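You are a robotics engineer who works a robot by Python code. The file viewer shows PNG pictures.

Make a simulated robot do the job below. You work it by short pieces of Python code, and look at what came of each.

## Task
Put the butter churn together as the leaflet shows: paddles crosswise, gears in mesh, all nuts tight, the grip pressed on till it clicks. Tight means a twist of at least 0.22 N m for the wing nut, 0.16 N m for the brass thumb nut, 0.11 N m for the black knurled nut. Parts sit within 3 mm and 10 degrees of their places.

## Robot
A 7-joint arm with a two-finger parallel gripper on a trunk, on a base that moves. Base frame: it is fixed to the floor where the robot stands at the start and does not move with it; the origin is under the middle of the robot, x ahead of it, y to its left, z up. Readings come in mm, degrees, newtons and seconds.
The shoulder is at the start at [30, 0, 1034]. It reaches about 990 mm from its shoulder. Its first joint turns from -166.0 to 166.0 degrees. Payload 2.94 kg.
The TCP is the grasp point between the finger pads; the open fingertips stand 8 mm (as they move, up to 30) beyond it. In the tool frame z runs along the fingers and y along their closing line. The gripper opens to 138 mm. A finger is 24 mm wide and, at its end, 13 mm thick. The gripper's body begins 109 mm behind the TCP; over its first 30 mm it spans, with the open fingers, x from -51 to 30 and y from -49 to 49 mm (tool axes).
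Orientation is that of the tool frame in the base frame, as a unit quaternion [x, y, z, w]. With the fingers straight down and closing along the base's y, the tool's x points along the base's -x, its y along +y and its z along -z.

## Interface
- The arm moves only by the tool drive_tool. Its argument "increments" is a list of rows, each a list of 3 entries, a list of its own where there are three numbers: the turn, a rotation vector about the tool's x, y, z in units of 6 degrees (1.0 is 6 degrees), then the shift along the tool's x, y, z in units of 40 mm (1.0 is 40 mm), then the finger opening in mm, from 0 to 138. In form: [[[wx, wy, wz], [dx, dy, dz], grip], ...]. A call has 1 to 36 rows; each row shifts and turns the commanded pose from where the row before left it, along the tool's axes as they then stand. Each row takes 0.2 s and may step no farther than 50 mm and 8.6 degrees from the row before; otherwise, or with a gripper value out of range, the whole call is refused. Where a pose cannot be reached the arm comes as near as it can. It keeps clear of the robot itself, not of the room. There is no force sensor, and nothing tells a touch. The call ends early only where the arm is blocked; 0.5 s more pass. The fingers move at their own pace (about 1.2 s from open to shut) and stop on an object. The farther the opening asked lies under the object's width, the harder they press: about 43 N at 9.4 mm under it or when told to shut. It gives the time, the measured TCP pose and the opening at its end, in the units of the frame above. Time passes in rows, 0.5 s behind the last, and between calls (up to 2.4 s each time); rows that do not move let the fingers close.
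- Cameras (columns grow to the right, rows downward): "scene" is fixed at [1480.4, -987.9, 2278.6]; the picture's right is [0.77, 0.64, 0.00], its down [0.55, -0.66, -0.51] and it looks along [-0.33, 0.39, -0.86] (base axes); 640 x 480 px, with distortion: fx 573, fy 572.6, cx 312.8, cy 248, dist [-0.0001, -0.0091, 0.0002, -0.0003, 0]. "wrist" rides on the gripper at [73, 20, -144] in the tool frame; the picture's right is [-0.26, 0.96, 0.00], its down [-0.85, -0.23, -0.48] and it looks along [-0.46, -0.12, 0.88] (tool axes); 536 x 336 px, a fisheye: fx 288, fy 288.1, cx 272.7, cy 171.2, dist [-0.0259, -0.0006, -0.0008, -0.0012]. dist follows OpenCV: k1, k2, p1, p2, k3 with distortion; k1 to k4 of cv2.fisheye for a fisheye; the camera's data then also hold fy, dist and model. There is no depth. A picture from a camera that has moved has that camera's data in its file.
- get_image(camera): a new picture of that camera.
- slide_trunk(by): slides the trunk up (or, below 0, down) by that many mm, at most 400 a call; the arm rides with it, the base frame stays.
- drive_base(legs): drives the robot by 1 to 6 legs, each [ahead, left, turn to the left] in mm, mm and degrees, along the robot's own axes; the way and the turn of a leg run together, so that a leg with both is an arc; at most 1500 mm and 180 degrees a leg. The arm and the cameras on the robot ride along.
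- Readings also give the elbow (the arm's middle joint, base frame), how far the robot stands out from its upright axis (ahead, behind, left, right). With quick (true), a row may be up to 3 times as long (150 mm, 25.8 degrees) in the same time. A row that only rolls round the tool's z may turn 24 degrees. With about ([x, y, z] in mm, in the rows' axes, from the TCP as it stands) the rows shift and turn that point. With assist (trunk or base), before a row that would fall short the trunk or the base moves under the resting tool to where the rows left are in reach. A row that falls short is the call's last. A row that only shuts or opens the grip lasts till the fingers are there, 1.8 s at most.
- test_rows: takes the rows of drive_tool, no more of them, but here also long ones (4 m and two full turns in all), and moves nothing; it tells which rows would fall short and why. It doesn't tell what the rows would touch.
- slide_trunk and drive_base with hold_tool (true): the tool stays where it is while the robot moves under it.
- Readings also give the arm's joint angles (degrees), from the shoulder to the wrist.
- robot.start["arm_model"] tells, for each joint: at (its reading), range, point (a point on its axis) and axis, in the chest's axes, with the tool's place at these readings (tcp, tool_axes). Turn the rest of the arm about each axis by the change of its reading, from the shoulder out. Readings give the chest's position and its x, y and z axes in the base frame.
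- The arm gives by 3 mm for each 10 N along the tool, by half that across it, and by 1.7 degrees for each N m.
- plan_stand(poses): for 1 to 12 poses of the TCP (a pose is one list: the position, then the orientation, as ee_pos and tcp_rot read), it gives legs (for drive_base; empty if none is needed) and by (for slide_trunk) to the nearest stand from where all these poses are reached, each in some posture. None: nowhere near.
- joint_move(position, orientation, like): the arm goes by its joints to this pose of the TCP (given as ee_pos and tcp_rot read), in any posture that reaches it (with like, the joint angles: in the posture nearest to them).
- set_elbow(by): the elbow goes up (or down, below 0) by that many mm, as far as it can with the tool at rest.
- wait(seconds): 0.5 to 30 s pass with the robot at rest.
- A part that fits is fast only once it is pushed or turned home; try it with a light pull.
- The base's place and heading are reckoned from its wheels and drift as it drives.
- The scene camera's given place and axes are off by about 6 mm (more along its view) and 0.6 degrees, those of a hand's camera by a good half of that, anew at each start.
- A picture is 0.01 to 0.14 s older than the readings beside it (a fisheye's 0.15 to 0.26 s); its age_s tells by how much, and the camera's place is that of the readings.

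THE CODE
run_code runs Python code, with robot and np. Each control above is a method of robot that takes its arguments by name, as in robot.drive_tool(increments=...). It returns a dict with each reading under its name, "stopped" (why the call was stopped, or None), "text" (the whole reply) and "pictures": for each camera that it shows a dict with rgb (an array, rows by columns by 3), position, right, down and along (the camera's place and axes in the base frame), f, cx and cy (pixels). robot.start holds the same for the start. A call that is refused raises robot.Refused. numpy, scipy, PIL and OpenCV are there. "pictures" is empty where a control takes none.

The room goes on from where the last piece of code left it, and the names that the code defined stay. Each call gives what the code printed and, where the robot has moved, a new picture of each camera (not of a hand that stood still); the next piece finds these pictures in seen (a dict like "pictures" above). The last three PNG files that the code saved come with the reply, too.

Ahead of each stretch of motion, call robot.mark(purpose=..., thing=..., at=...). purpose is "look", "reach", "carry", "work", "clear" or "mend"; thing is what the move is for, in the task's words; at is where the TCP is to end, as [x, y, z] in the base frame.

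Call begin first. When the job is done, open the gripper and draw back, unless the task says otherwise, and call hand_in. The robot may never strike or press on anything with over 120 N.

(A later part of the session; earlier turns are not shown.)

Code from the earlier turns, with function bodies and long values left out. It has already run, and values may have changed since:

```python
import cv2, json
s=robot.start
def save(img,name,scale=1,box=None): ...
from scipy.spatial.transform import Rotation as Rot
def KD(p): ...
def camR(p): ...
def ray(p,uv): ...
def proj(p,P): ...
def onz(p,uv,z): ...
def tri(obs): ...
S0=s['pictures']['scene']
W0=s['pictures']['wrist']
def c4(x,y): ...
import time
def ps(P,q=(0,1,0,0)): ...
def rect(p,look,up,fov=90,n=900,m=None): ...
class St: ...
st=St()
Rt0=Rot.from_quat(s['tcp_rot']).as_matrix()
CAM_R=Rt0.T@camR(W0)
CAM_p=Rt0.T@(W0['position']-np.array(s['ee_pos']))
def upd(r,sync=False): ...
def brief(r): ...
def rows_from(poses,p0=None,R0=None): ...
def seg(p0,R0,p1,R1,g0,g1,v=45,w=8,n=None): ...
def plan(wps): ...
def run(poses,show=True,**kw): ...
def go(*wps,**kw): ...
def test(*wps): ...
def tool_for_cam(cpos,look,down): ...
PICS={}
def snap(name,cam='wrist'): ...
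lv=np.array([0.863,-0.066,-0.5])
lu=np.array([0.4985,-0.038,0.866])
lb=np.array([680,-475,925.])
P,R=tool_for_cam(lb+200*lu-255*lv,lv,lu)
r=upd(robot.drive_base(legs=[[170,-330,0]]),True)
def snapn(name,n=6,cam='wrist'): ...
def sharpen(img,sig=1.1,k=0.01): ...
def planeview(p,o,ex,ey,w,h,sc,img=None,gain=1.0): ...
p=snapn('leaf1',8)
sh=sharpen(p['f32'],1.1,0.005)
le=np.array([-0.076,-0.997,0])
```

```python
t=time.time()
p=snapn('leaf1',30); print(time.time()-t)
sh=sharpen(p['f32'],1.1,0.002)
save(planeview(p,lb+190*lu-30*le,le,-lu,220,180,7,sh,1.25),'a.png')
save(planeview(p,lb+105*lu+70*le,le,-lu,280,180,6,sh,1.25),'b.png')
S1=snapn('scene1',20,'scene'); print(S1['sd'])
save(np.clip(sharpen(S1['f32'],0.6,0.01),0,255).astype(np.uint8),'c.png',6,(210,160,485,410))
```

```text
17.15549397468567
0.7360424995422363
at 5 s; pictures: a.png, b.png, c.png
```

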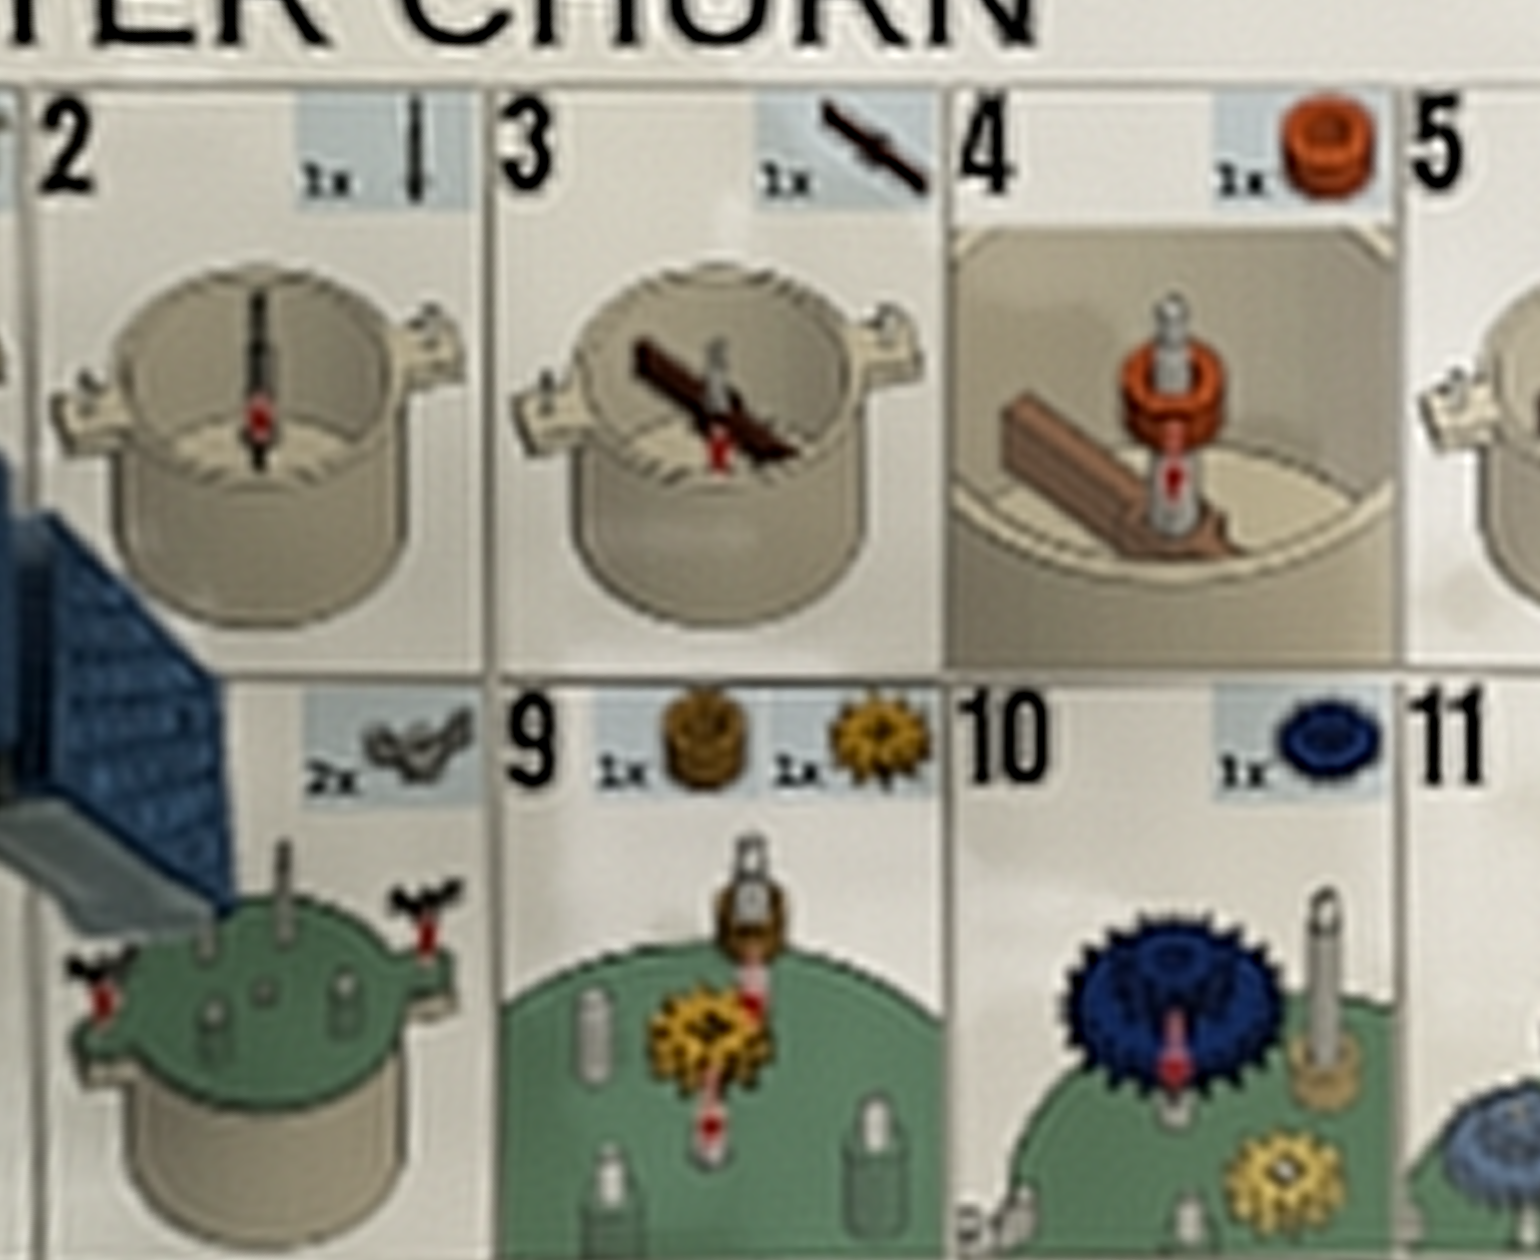

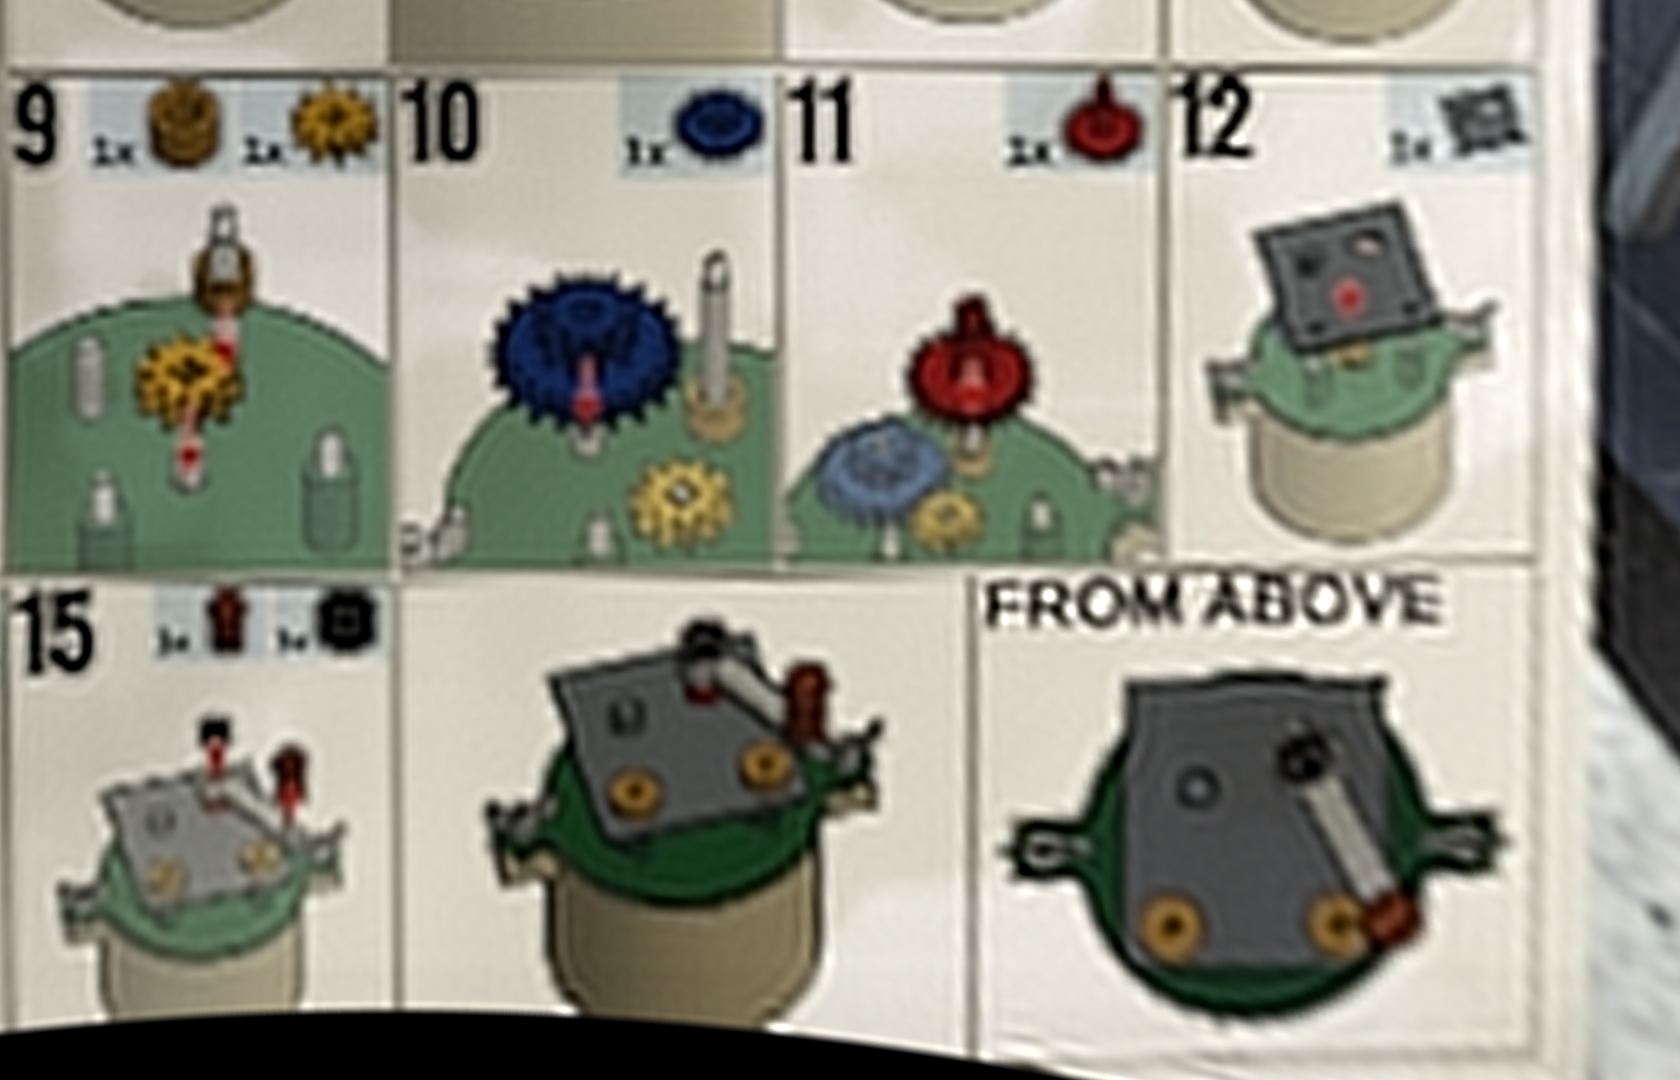

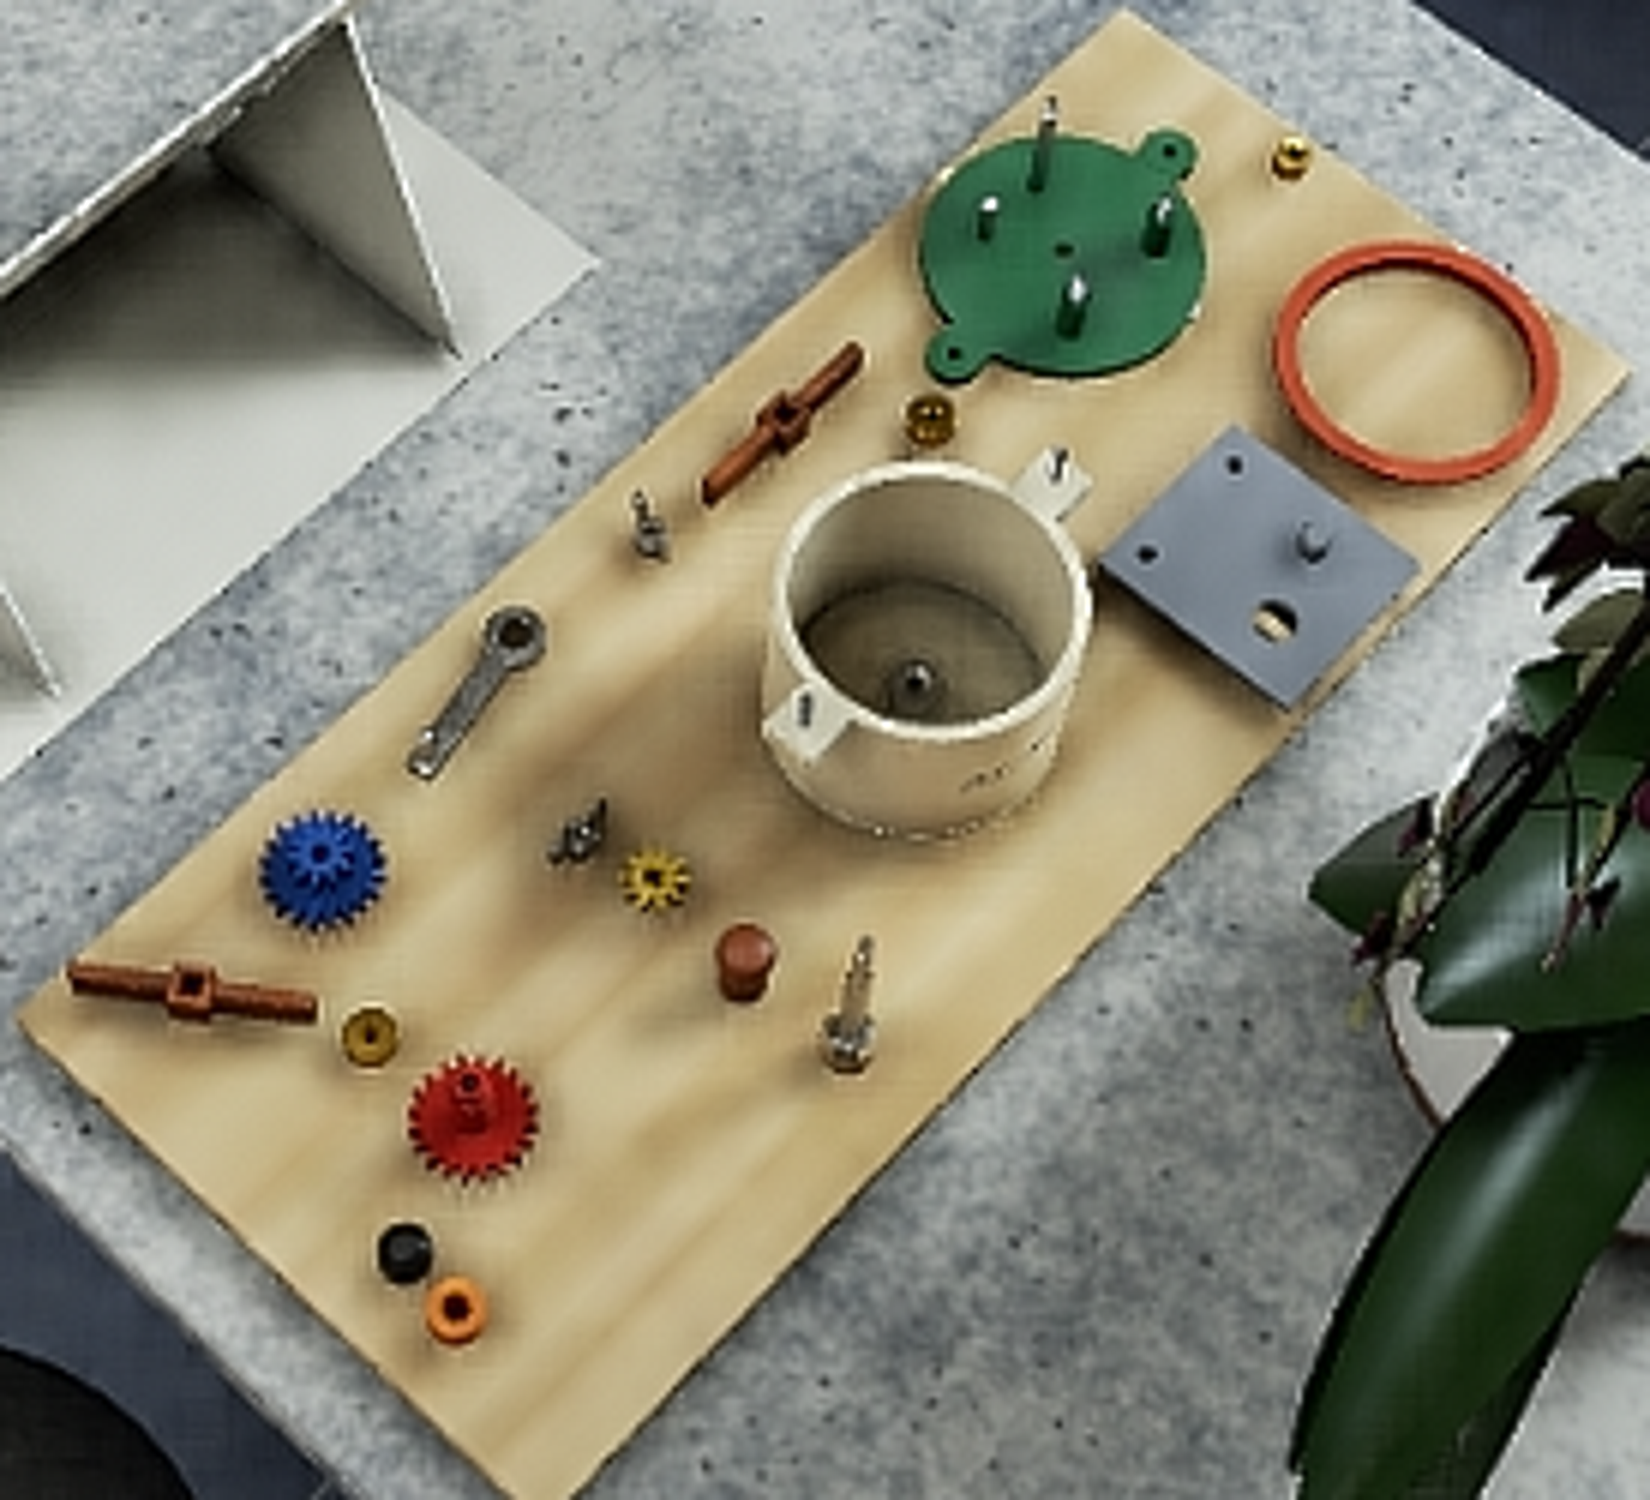

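```python
def circ(c,r,n=48): 
    a=np.linspace(0,2*np.pi,n); return np.array(c,float)+np.c_[r*np.cos(a),r*np.sin(a),0*a]
def overlay(p,curves,scale=3,box=None,img=None,gain=1.0):
    im=p['rgb'] if img is None else img
    im=np.clip(im.astype(np.float32)*gain,0,255).astype(np.uint8)
    x0,y0,x1,y1=box or (0,0,im.shape[1],im.shape[0])
    im=cv2.resize(im[y0:y1,x0:x1],None,fx=scale,fy=scale,interpolation=cv2.INTER_CUBIC)
    for c,col in curves:
        uv=(proj(p,c)-[x0,y0]+0.5)*scale-0.5
        if len(uv)==1: cv2.drawMarker(im,tuple(int(round(x)) for x in uv[0]),col,cv2.MARKER_CROSS,10,1)
        else: cv2.polylines(im,[np.round(uv*16).astype(np.int32)],False,col,1,cv2.LINE_AA,4)
    return im
cv=[(circ([995,-935,650],160),(255,0,0)),(circ([1600,-975,650],160),(0,255,0)),(circ([1490,-930,0],283),(0,255,255)),(circ([1000,-1450,0],283),(255,255,0))]
save(overlay(W0,cv,4,(0,100,260,336),gain=1.5),'a.png')
save(overlay(PICS['leaf1'],cv,4,(0,0,260,336),gain=1.5),'b.png')
print(PICS['leaf1']['position'])
for P in ([1500,-1500,950],[1800,-1300,950],[2000,-1200,950],[1400,-700,1100],[2000,-1450,1100],[1600,-1450,1100]):
    print(P,ps([P]))
```

```text
[ 561.3 -462.3 1226. ]
[1500, -1500, 950] ([[825.0, -1125.0, 0.0]], 0.0)
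[1800, -1300, 950] ([[1125.0, -1125.0, 0.0]], 0.0)
[2000, -1200, 950] ([[1200.0, -1125.0, 0.0]], 100.0)
[1400, -700, 1100] (None, None)
[2000, -1450, 1100] ([[1200.0, -1125.0, 0.0]], 100.0)
[1600, -1450, 1100] ([[975.0, -1125.0, 0.0]], 0.0)
at 5 s; pictures: scene, wrist, a.png, b.png
```

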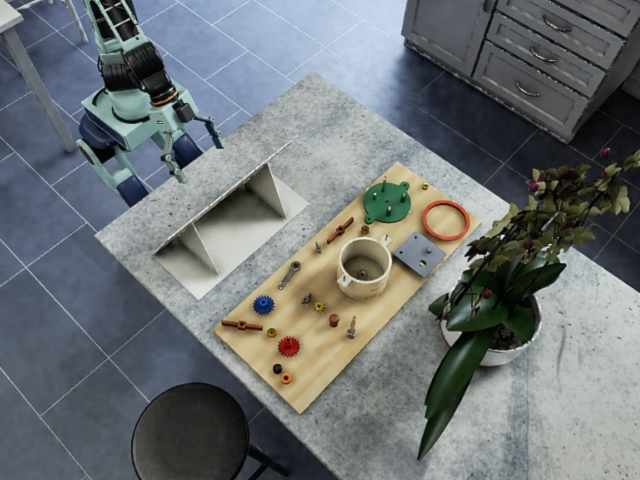

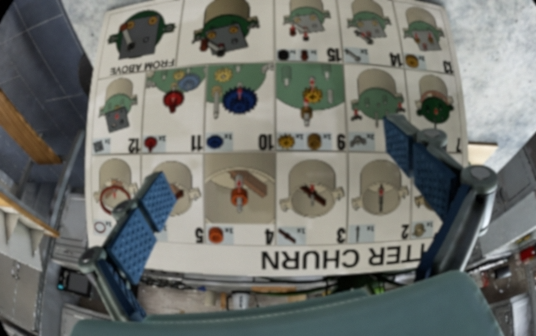

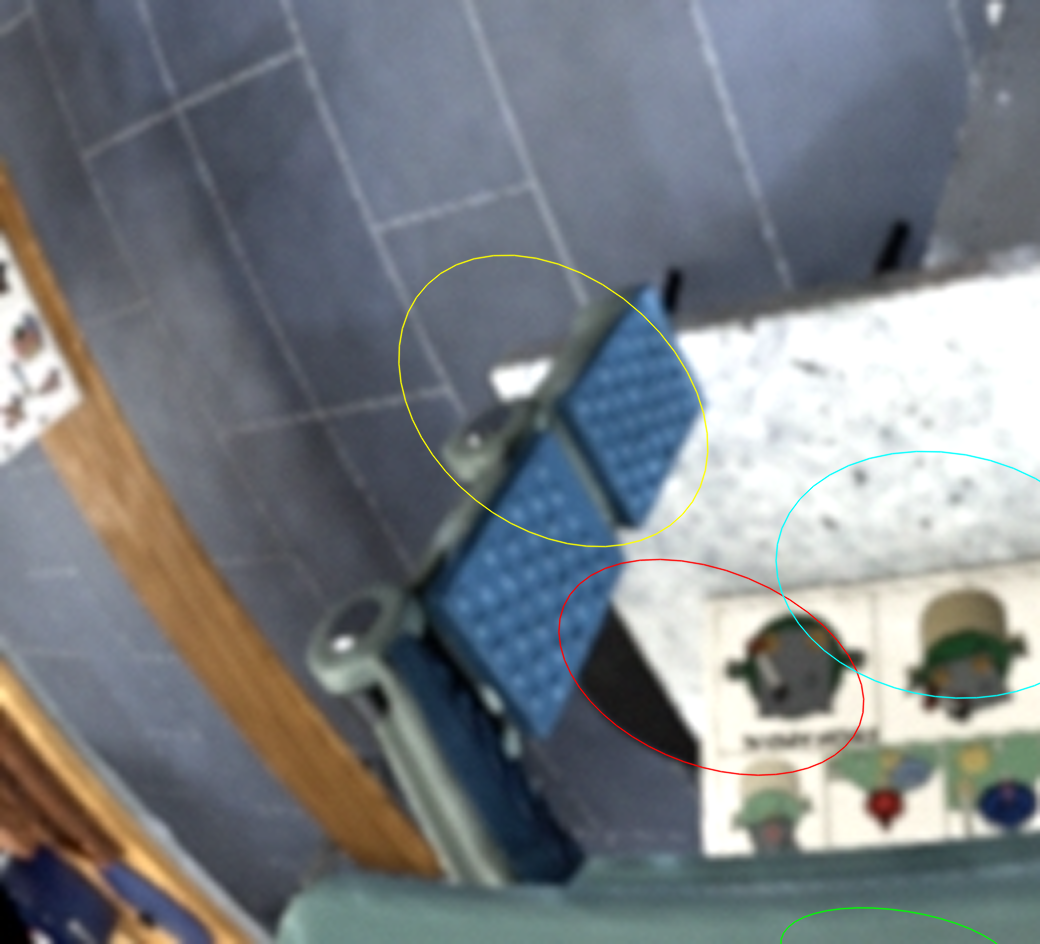

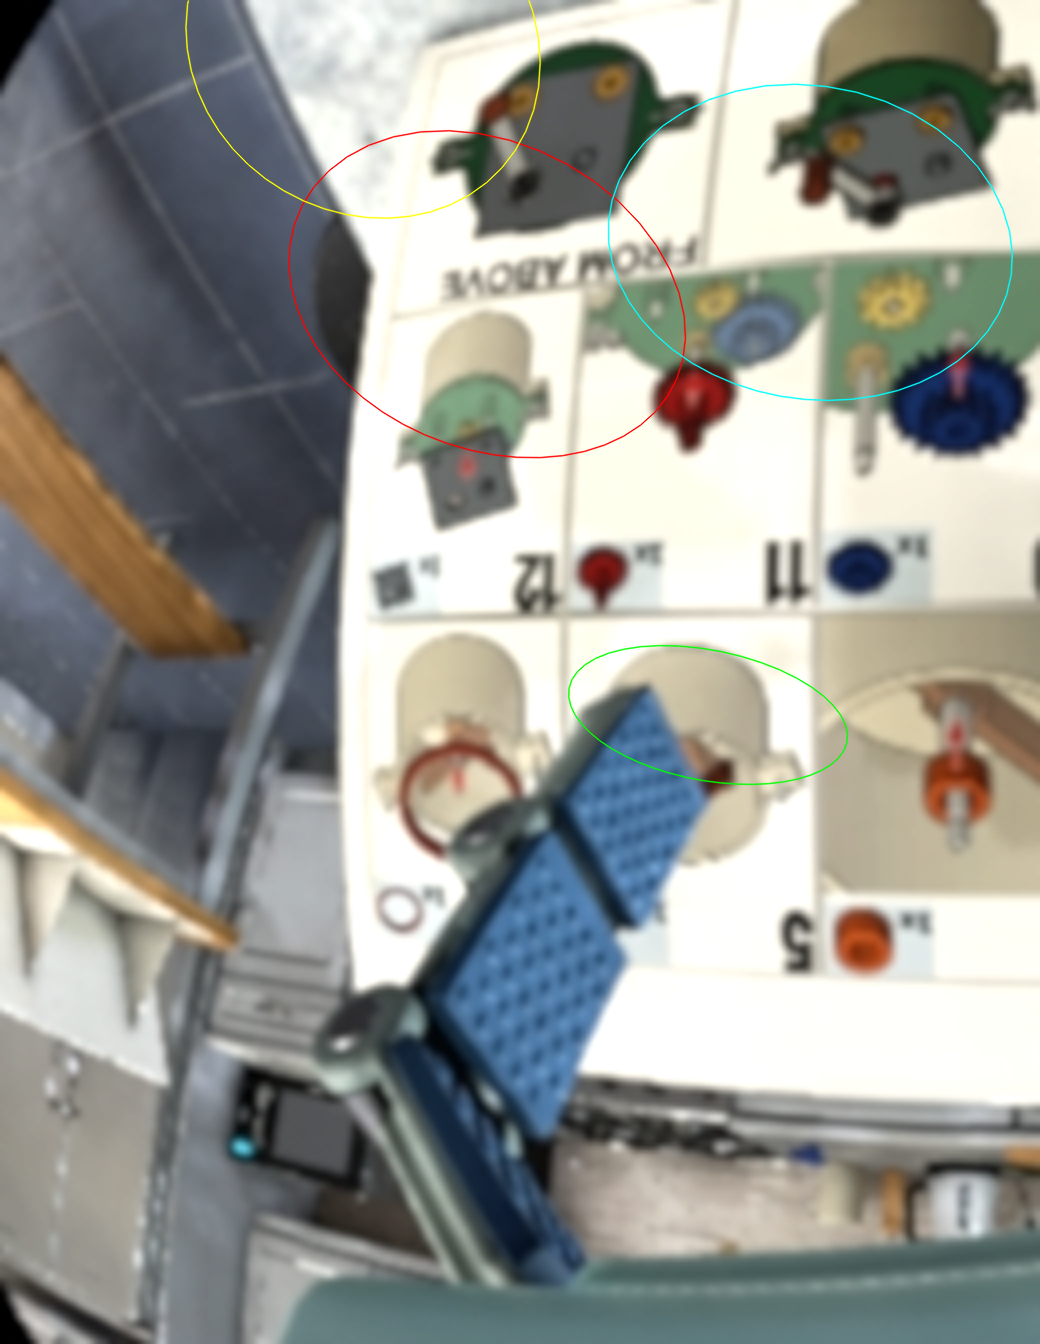

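```python
def psw(P,q=(0,1,0,0)):
    l,b=ps(P,q)
    if l is None: return None
    bx,by,h=st.last['robot x, y, heading']; h=np.radians(h)
    if not l: return ('here',b)
    x=bx+np.cos(h)*l[0][0]-np.sin(h)*l[0][1]; y=by+np.sin(h)*l[0][0]+np.cos(h)*l[0][1]
    return (round(x),round(y),round(np.degrees(h)+sum(k[2] for k in l)),b)
for y in (-900,-850,-800,-750,-700,-650,-600):
    print(y,psw([[1600,y,1000]]),psw([[1850,y-150,1000]]))
```

```text
-900 (1362, -1472, 0, 100.0) (1362, -1472, 0, 100.0)
-850 (1362, -1472, 0, 100.0) (1362, -1472, 0, 100.0)
-800 None None
-750 None None
-700 None None
-650 None None
-600 None None
at 5 s; pictures: scene, wrist
```

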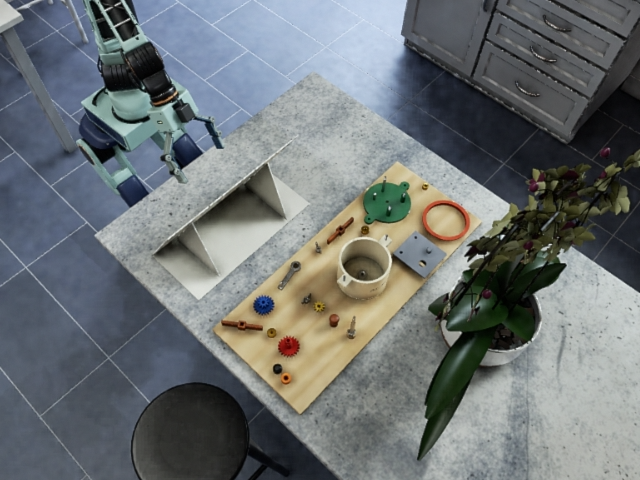

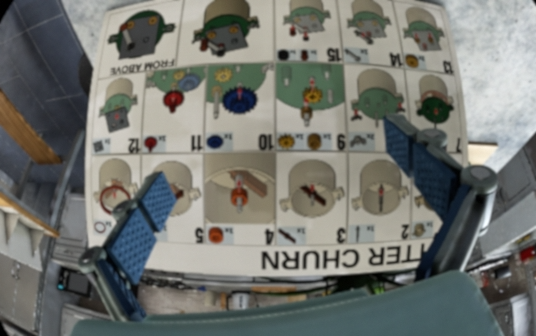

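```python
robot.mark(purpose='look',thing='butter churn parts and the room to stand',at=[701,-474,1342])
r=upd(robot.slide_trunk(by=200),True); print(r['text'])
p=snapn('over1',6)
cv=[(circ([995,-935,650],160),(255,0,0)),(circ([1600,-975,650],160),(0,255,0))]
save(overlay(p,cv,3,gain=1.3)[::-1,::-1],'a.png')
```

```text
clock: 8.2
ee_pos: [701.6, -473.9, 1340.9]
tcp_rot: [-0.09, 0.958, -0.045, 0.267]
finger_gap: 138.0
joint angles: [35.0, -0.9, 16.5, 100.0, 10.1, 50.7, -33.9]
elbow: [229.0, -348.5, 1594.4]
trunk travel left (down, up): [-454.0, 0.0]
robot x, y, heading: [171.5, -336.2, -0.5]
stands out: [559.0, 283.0, 283.0, 283.0]
chest position: [169.9, -341.8, 1235.2]
chest axes: [[1.0, -0.0084, 0.0], [0.0084, 1.0, 0.0001], [0.0, -0.0001, 1.0]]
at 8 s; pictures: scene, wrist, a.png
```

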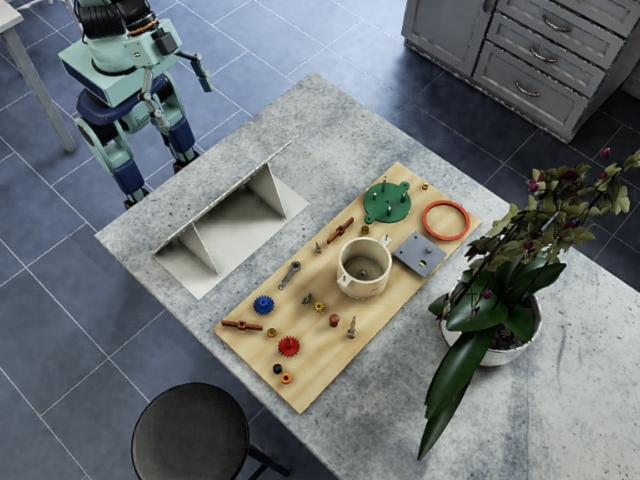

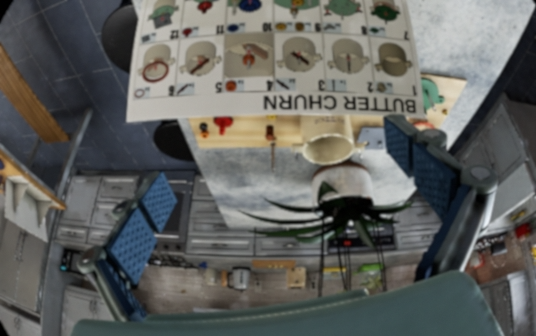

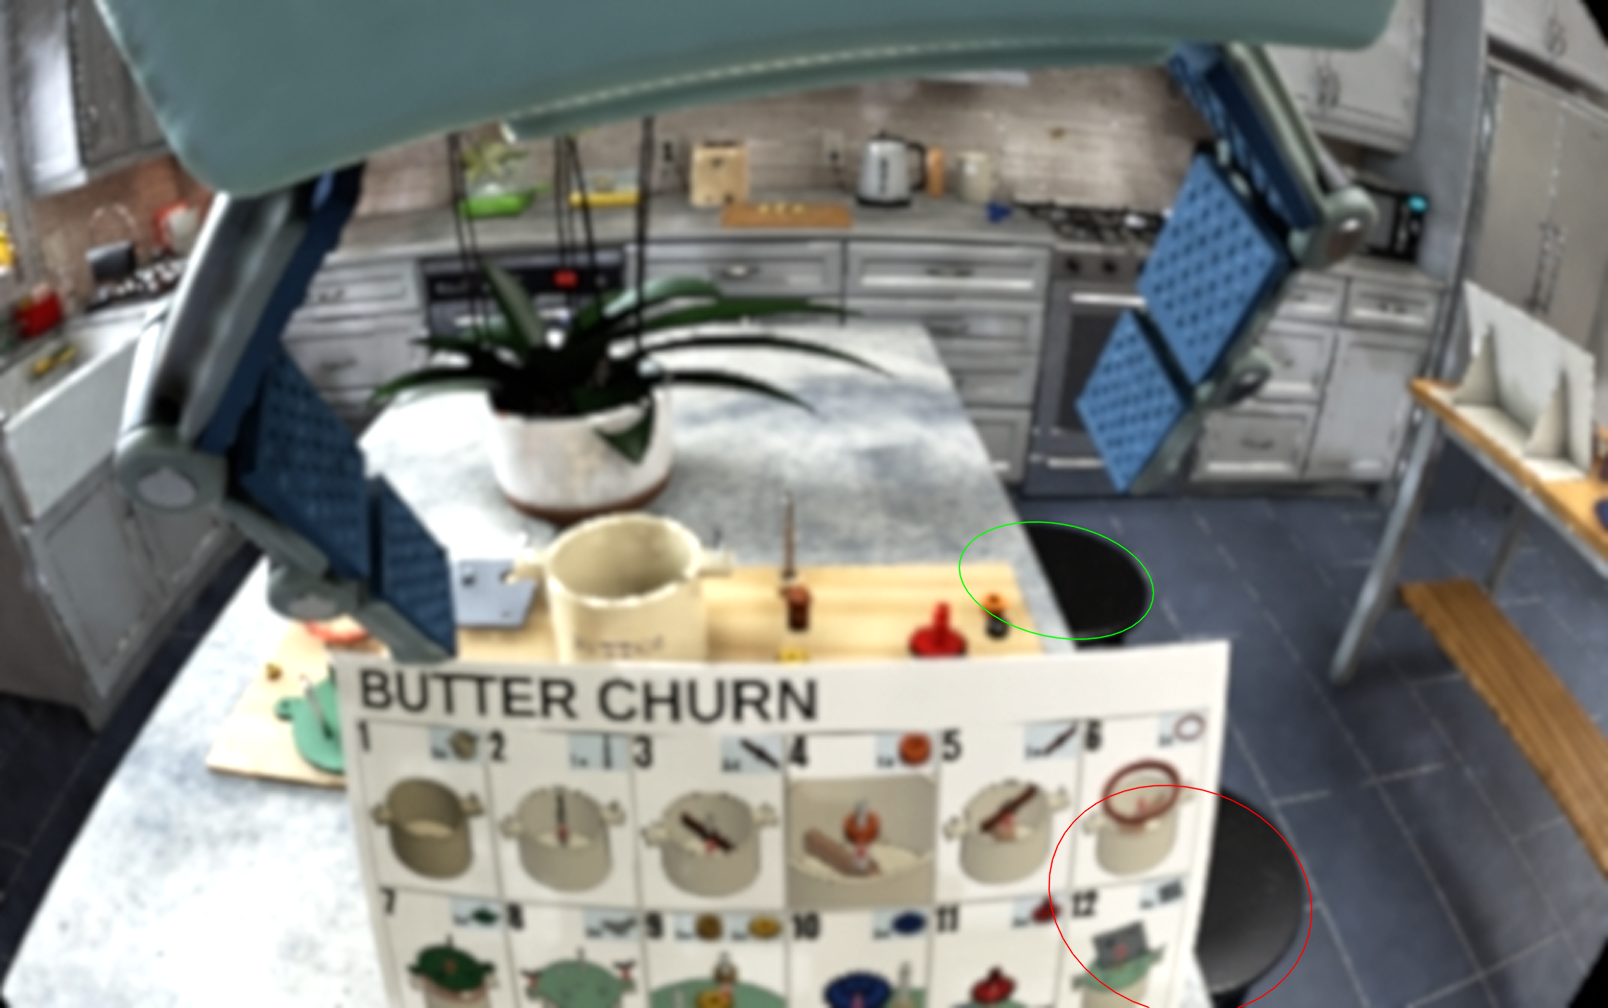

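```python
from scipy.ndimage import map_coordinates
def edge_pts(p,a,b,n=20,half=5,ch=None,img=None):
    im=(p.get('f32',p['rgb']) if img is None else img).astype(np.float32); g=im.mean(2) if ch is None else im@np.array(ch,np.float32)
    a=np.array(a,float); b=np.array(b,float); d=(b-a)/np.linalg.norm(b-a); nn=np.array([-d[1],d[0]]); out=[]
    ts=np.arange(-half,half+.01,0.1)
    for k in np.linspace(0,1,n):
        c=a+(b-a)*k; pr=np.mean([map_coordinates(g,((c+d*o)[None]+ts[:,None]*nn)[:,::-1].T,order=3) for o in(-1,0,1)],0)
        gr=np.abs(np.gradient(pr)); out.append(c+ts[np.argmax(gr)]*nn)
    return np.array(out)
def fitline(P):
    P=np.array(P)[:,:2]; c=P.mean(0); d=np.linalg.svd(P-c)[2][0]; n=np.array([-d[1],d[0]]); r=(P-c)@n
    k=np.abs(r)<max(2*np.std(r),0.3); c=P[k].mean(0); d=np.linalg.svd(P[k]-c)[2][0]; n=np.array([-d[1],d[0]])
    return c,d,np.std((P[k]-c)@n)
for nm,a,b in (('left',(322,77),(490,194)),('left2',(590,262),(636,296)),('front',(100,233),(310,78)),('right',(100,241),(335,474))):
    P=onz(S1,edge_pts(S1,a,b),925); c,d,e=fitline(P); print(nm,c,np.degrees(np.arctan2(d[1],d[0])),e)
for z in (780,830,880): print(z,onz(S0,[(127,26),(169,54),(222,16)],z))
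S2=snapn('scene2',3,'scene')
save(S2['rgb'],'a.png',5,(40,0,260,220))
O=snapn('over1',20)
save(np.clip(sharpen(O['f32'],1.1,0.003)*1.1,0,255).astype(np.uint8)[::-1,::-1],'b.png',5,(60,120,380,280))
```

```text
left [940.02 127.05] -3.9792620348024315 0.6601654403923741
left2 [1637.07   76.9 ] -4.063467273108349 0.22340183212150785
front [ 496.52 -340.68] 86.40084294339418 5.312149730305185
right [ 970.82 -767.42] -3.5640480292447263 1.432362361189005
780 [[-303.41   -0.36  780.  ]
 [ -57.36   -3.93  780.  ]
 [ -58.59  283.18  780.  ]]
830 [[-243.9   -33.31  830.  ]
 [  -6.06  -36.76  830.  ]
 [  -7.24  240.77  830.  ]]
880 [[-184.38  -66.26  880.  ]
 [  45.25  -69.59  880.  ]
 [  44.1   198.36  880.  ]]
at 8 s; pictures: a.png, b.png
```

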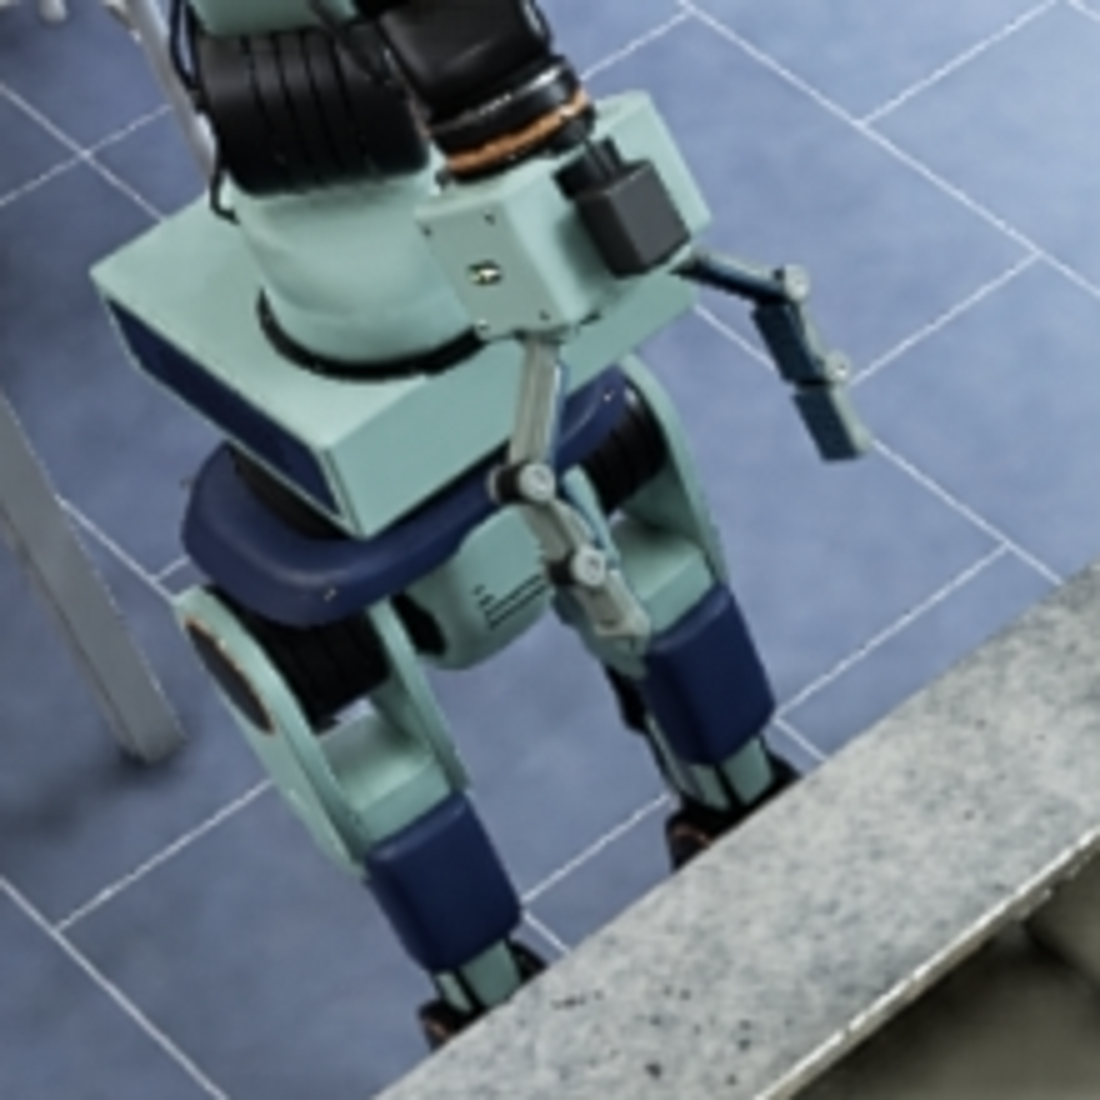

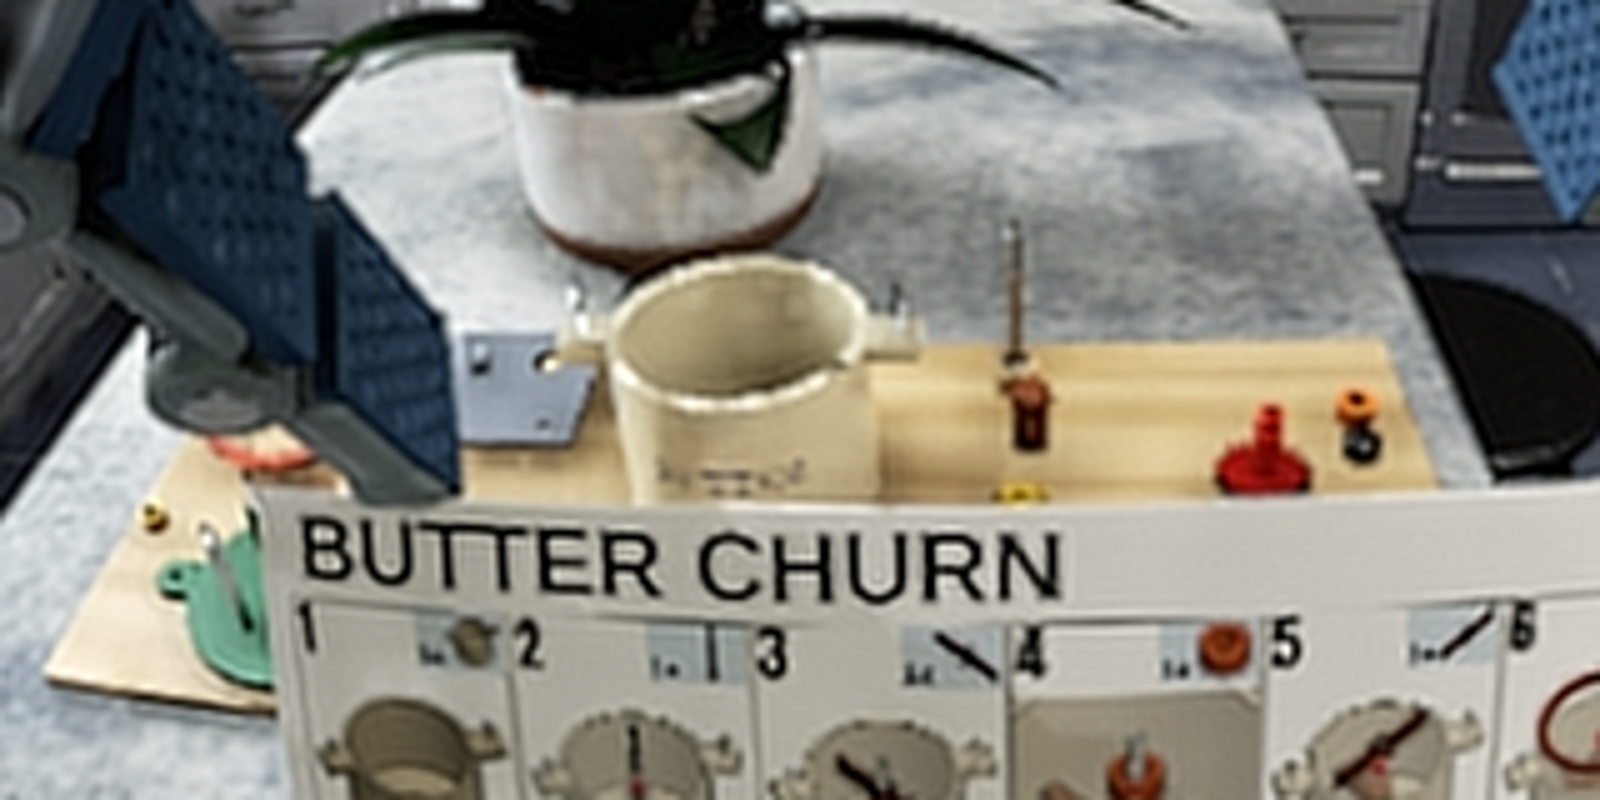

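```python
for x in (880,920,950,980,1010):
    print(x,psw([[x,-200,1000]]),psw([[x,-420,1000]]))
print()
for P in ([1122,-357,1000],[1122,-400,1000],[1122,-450,1000],[1122,-500,1000],[1122,-550,1000],[1206,-513,1000],[1230,-800,1000],[1280,-900,1000],[700,-200,1000],[600,-150,1000]):
    print(P,psw([P]))
```

```text
880 (778, 409, 0, 0.0) (245, -562, 0, 0.0)
920 (853, 408, 0, 0.0) (393, -788, 14, 0.0)
950 (853, 408, 0, 0.0) (393, -788, 14, 0.0)
980 (928, 407, 0, 0.0) (393, -788, 14, 0.0)
1010 (928, 407, 0, 0.0) None

[1122, -357, 1000] None
[1122, -400, 1000] None
[1122, -450, 1000] None
[1122, -500, 1000] None
[1122, -550, 1000] (541, -939, 14, 0.0)
[1206, -513, 1000] None
[1230, -800, 1000] (541, -939, 0, 0.0)
[1280, -900, 1000] (1212, -1470, 0, 0.0)
[700, -200, 1000] ('here', 0.0)
[600, -150, 1000] ('here', 0.0)
at 8 s; pictures: scene, wrist
```

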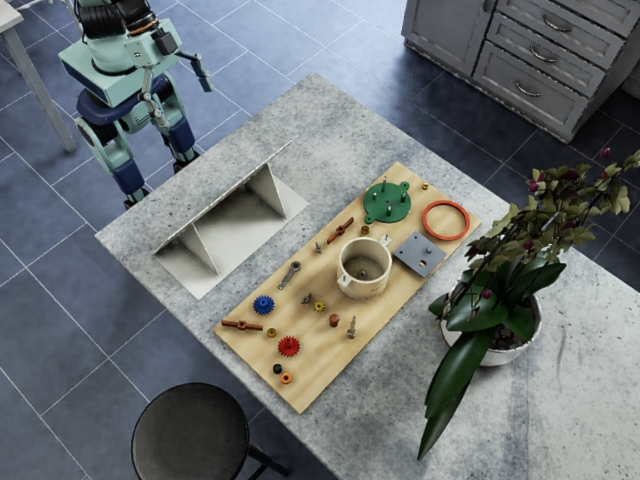

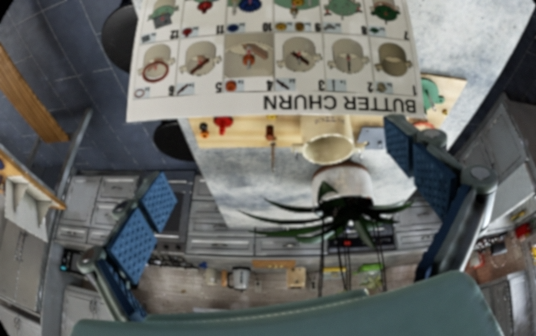

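```python
def grid(p,box,scale,step=10,img=None,gain=1.0,curves=()):
    im=overlay(p,curves,scale,box,img,gain); x0,y0,x1,y1=box
    for x in range((x0//step+1)*step,x1,step):
        X=int((x-x0+.5)*scale); cv2.line(im,(X,0),(X,8),(255,255,0),1); cv2.putText(im,str(x),(X-12,20),0,0.4,(255,255,0),1)
    for y in range((y0//step+1)*step,y1,step):
        Y=int((y-y0+.5)*scale); cv2.line(im,(0,Y),(8,Y),(255,255,0),1); cv2.putText(im,str(y),(10,Y+4),0,0.4,(255,255,0),1)
    return im
print('stool feet',onz(W0,[(168.5,167.5),(225,155.5)],0))
print('leaflet top',tri([(O,(127,120)),(PICS['leaf1'],(88.5,249))]), tri([(O,(423.5,118)),(S1,(302,132))]))
print('corner',onz(W0,(123,192),925),onz(S1,(94.5,236),925))
save(grid(S1,(40,60,260,240),5),'a.png')
save(grid(S0,(90,0,280,190),5),'b.png')
```

```text
stool feet [[  830.23 -1109.71     0.  ]
 [  849.83  -764.32     0.  ]]
leaflet top (array([ 837.7 , -706.89, 1165.15]), [array([-1. , -0.4]), array([1.2, 0.4])]) (array([ 838.21, -272.23, 1197.27]), [array([7.3, 3.6]), array([-2.2,  4.1])])
corner [ 490.62 -729.67  925.  ] [ 477.06 -735.01  925.  ]
at 8 s; pictures: a.png, b.png
```

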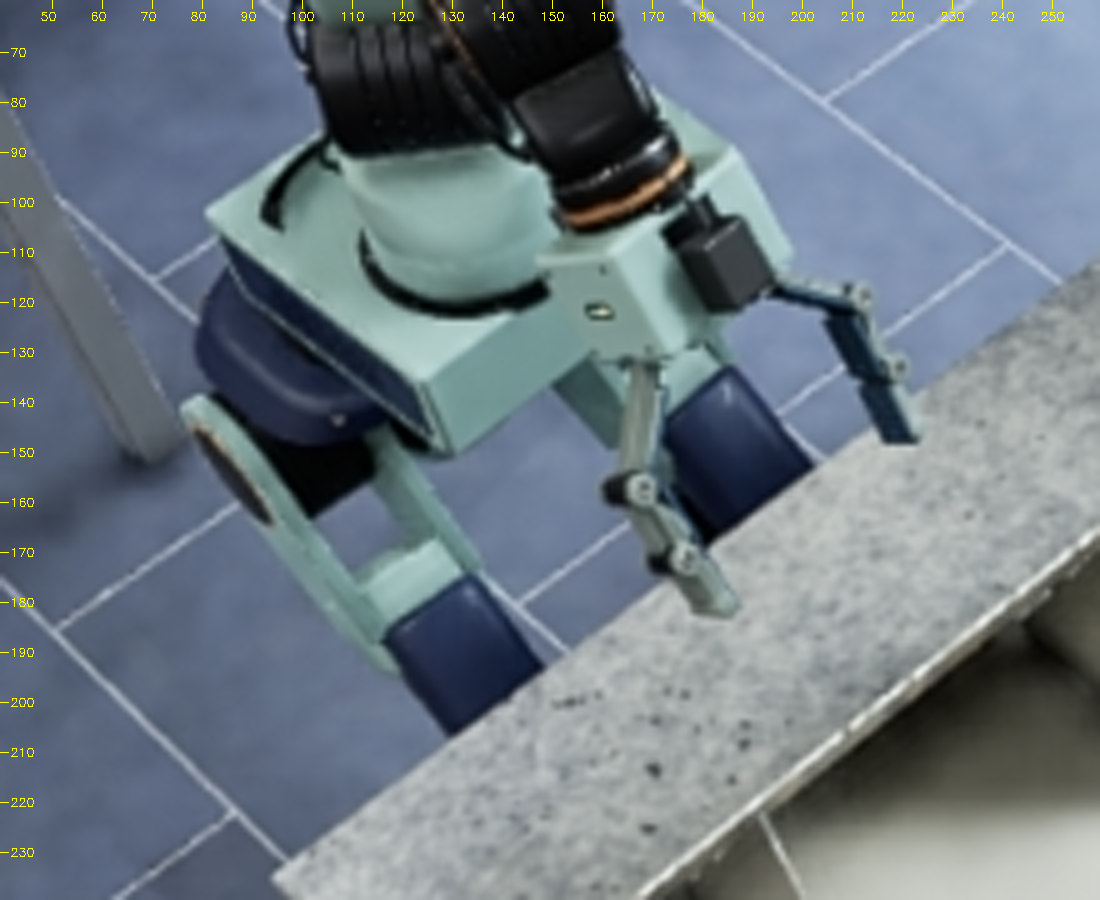

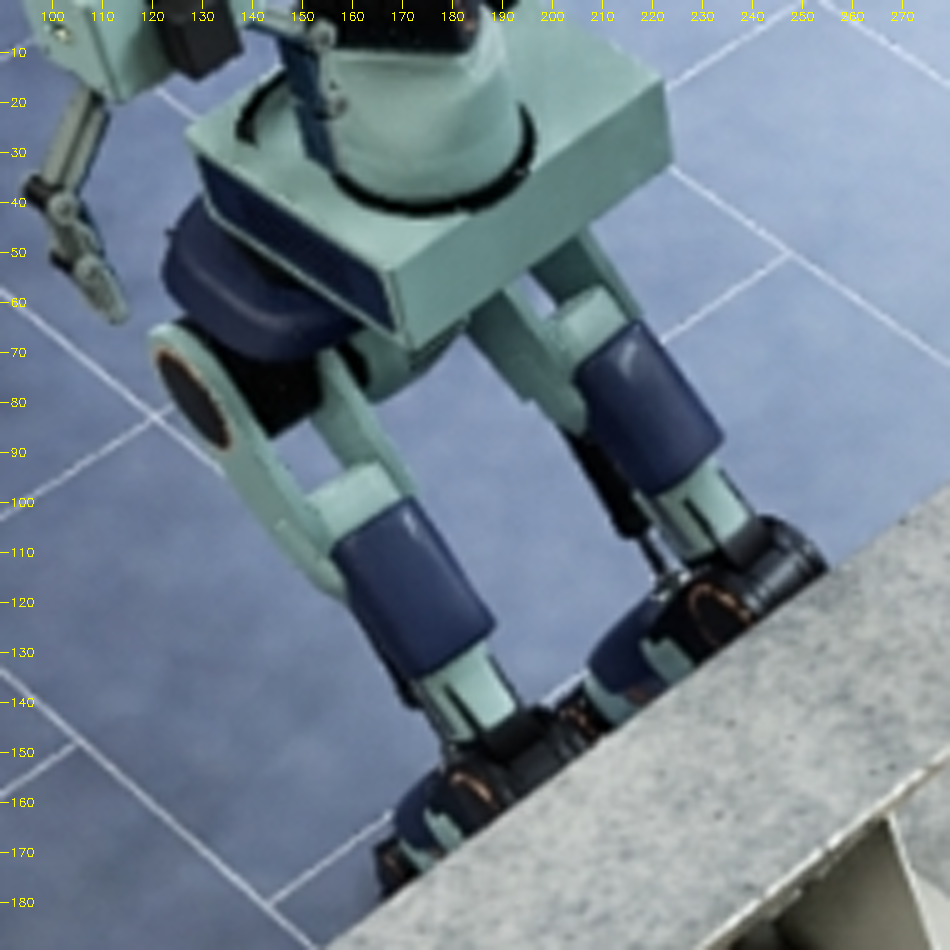

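```python
def shifted(p,d):
    q=dict(p); q['position']=p['position']-np.array(d,float); return q
A=shifted(S0,[-1.3,-0.7,0]); B=shifted(S1,[170.7,-341,-1.9]); C=shifted(S2,[169.9,-341.8,200.7]); C0=shifted(S2,[169.9,-341.8,0])
for nm,a,b,c in (('boxFRtop',(168.5,53.5),(124.5,137),(106.2,89.2)),('boxFRbot',(171,70),(129,151),(112,107)),('boxFLtop',(222,15.5),(186,88.5),(168.2,18.1)),('boxBRtop',(126.5,26),(80.5,102),(57.6,53.6)),('hip',(149,66),(107,143.5),(105.6,118.2)),('thighcap',(128,79),(86.5,155),(85.1,133.6))):
    print(nm,tri([(A,a),(B,b)])[0],tri([(B,b),(C,c)])[0], tri([(A,a),(B,b),(C,c)]))
for z in (750,800,850,900): print(z,onz(C0,[(105.6,118.2),(85.1,133.6),(166,79)],z).round(0).tolist())
```

```text
boxFRtop [ 104.63 -107.9   940.29] [ 55.55 -83.3  885.04] (array([ 92.87, -99.93, 925.05]), [array([0.2, 0.7]), array([1., 0.]), array([-1.4, -1. ])])
boxFRbot [  80.8  -101.12  849.86] [ 32.71 -77.68 794.14] (array([ 70.97, -94.41, 836.48]), [array([0. , 0.5]), array([1. , 0.1]), array([-1.2, -0.8])])
boxFLtop [ 73.65 174.38 911.48] [ 394.49  -39.09 1268.06] (array([ 187.73,   92.27, 1048.93]), [array([ 1. , -8.9]), array([-1.8, -1.4]), array([ 1.1, 12.6])])
boxBRtop [-137.17  -93.47  920.68] [-186.48  -74.2   875.09] (array([-145.13,  -89.49,  911.7 ]), [array([-0.1,  0.5]), array([0.6, 0.3]), array([-0.6, -0.9])])
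hip [ -43.31 -108.8   801.57] [-922.45  267.   -182.35] (array([-50.88, -93.6 , 757.75]), [array([4.5, 6. ]), array([6.1, 4.8]), array([-12.3, -12.3])])
thighcap [-134.67 -159.18  718.94] [-1314.34   268.05  -584.32] (array([-130.22, -149.47,  683.42]), [array([5.5, 6.3]), array([6.1, 5.3]), array([-13.4, -13.1])])
750 [[-185.0, -17.0, 750.0], [-183.0, -110.0, 750.0], [-166.0, 257.0, 750.0]]
800 [[-136.0, -37.0, 800.0], [-134.0, -128.0, 800.0], [-117.0, 227.0, 800.0]]
850 [[-87.0, -58.0, 850.0], [-85.0, -145.0, 850.0], [-69.0, 198.0, 850.0]]
900 [[-38.0, -78.0, 900.0], [-36.0, -163.0, 900.0], [-21.0, 168.0, 900.0]]
at 8 s; pictures: none, as the robot has not moved
```

```python
def arc_leg(x0,y0,h0,x1,y1,h1):
    th=np.radians(h1-h0); D=Rot.from_euler('z',-h0,degrees=True).apply([x1-x0,y1-y0,0])
    d=Rot.from_euler('z',-th/2).apply(D)/(np.sinc(th/2/np.pi))
    return [float(d[0]),float(d[1]),float(h1-h0)]
b=st.last['robot x, y, heading']
legs=[arc_leg(*b,175,-760,b[2]),arc_leg(175,-760,b[2],506,-1020,75)]; print(legs)
robot.mark(purpose='reach',thing='shaft',at=[776,-544,1341])
r=upd(robot.drive_base(legs=legs),True); print(r['text'])
```

```text
[[7.198172474935473, -423.7533201203515, 0.0], [114.18394636338869, -438.34578106161837, 75.5]]
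clock: 16.7
ee_pos: [747.3, -522.4, 1341.3]
tcp_rot: [0.681, -0.679, -0.135, -0.236]
finger_gap: 138.0
joint angles: [35.1, -0.9, 16.6, 99.8, 10.1, 50.8, -33.8]
elbow: [537.0, -966.1, 1592.5]
trunk travel left (down, up): [-454.0, 0.0]
robot x, y, heading: [517.3, -1024.2, 78.8]
stands out: [559.0, 283.0, 283.0, 283.0]
chest position: [518.4, -1020.3, 1232.3]
chest axes: [[0.1902, 0.9817, -0.0001], [-0.9817, 0.1902, 0.0001], [0.0001, 0.0, 1.0]]
cut short: leg 2
at 17 s; pictures: scene, wrist
```

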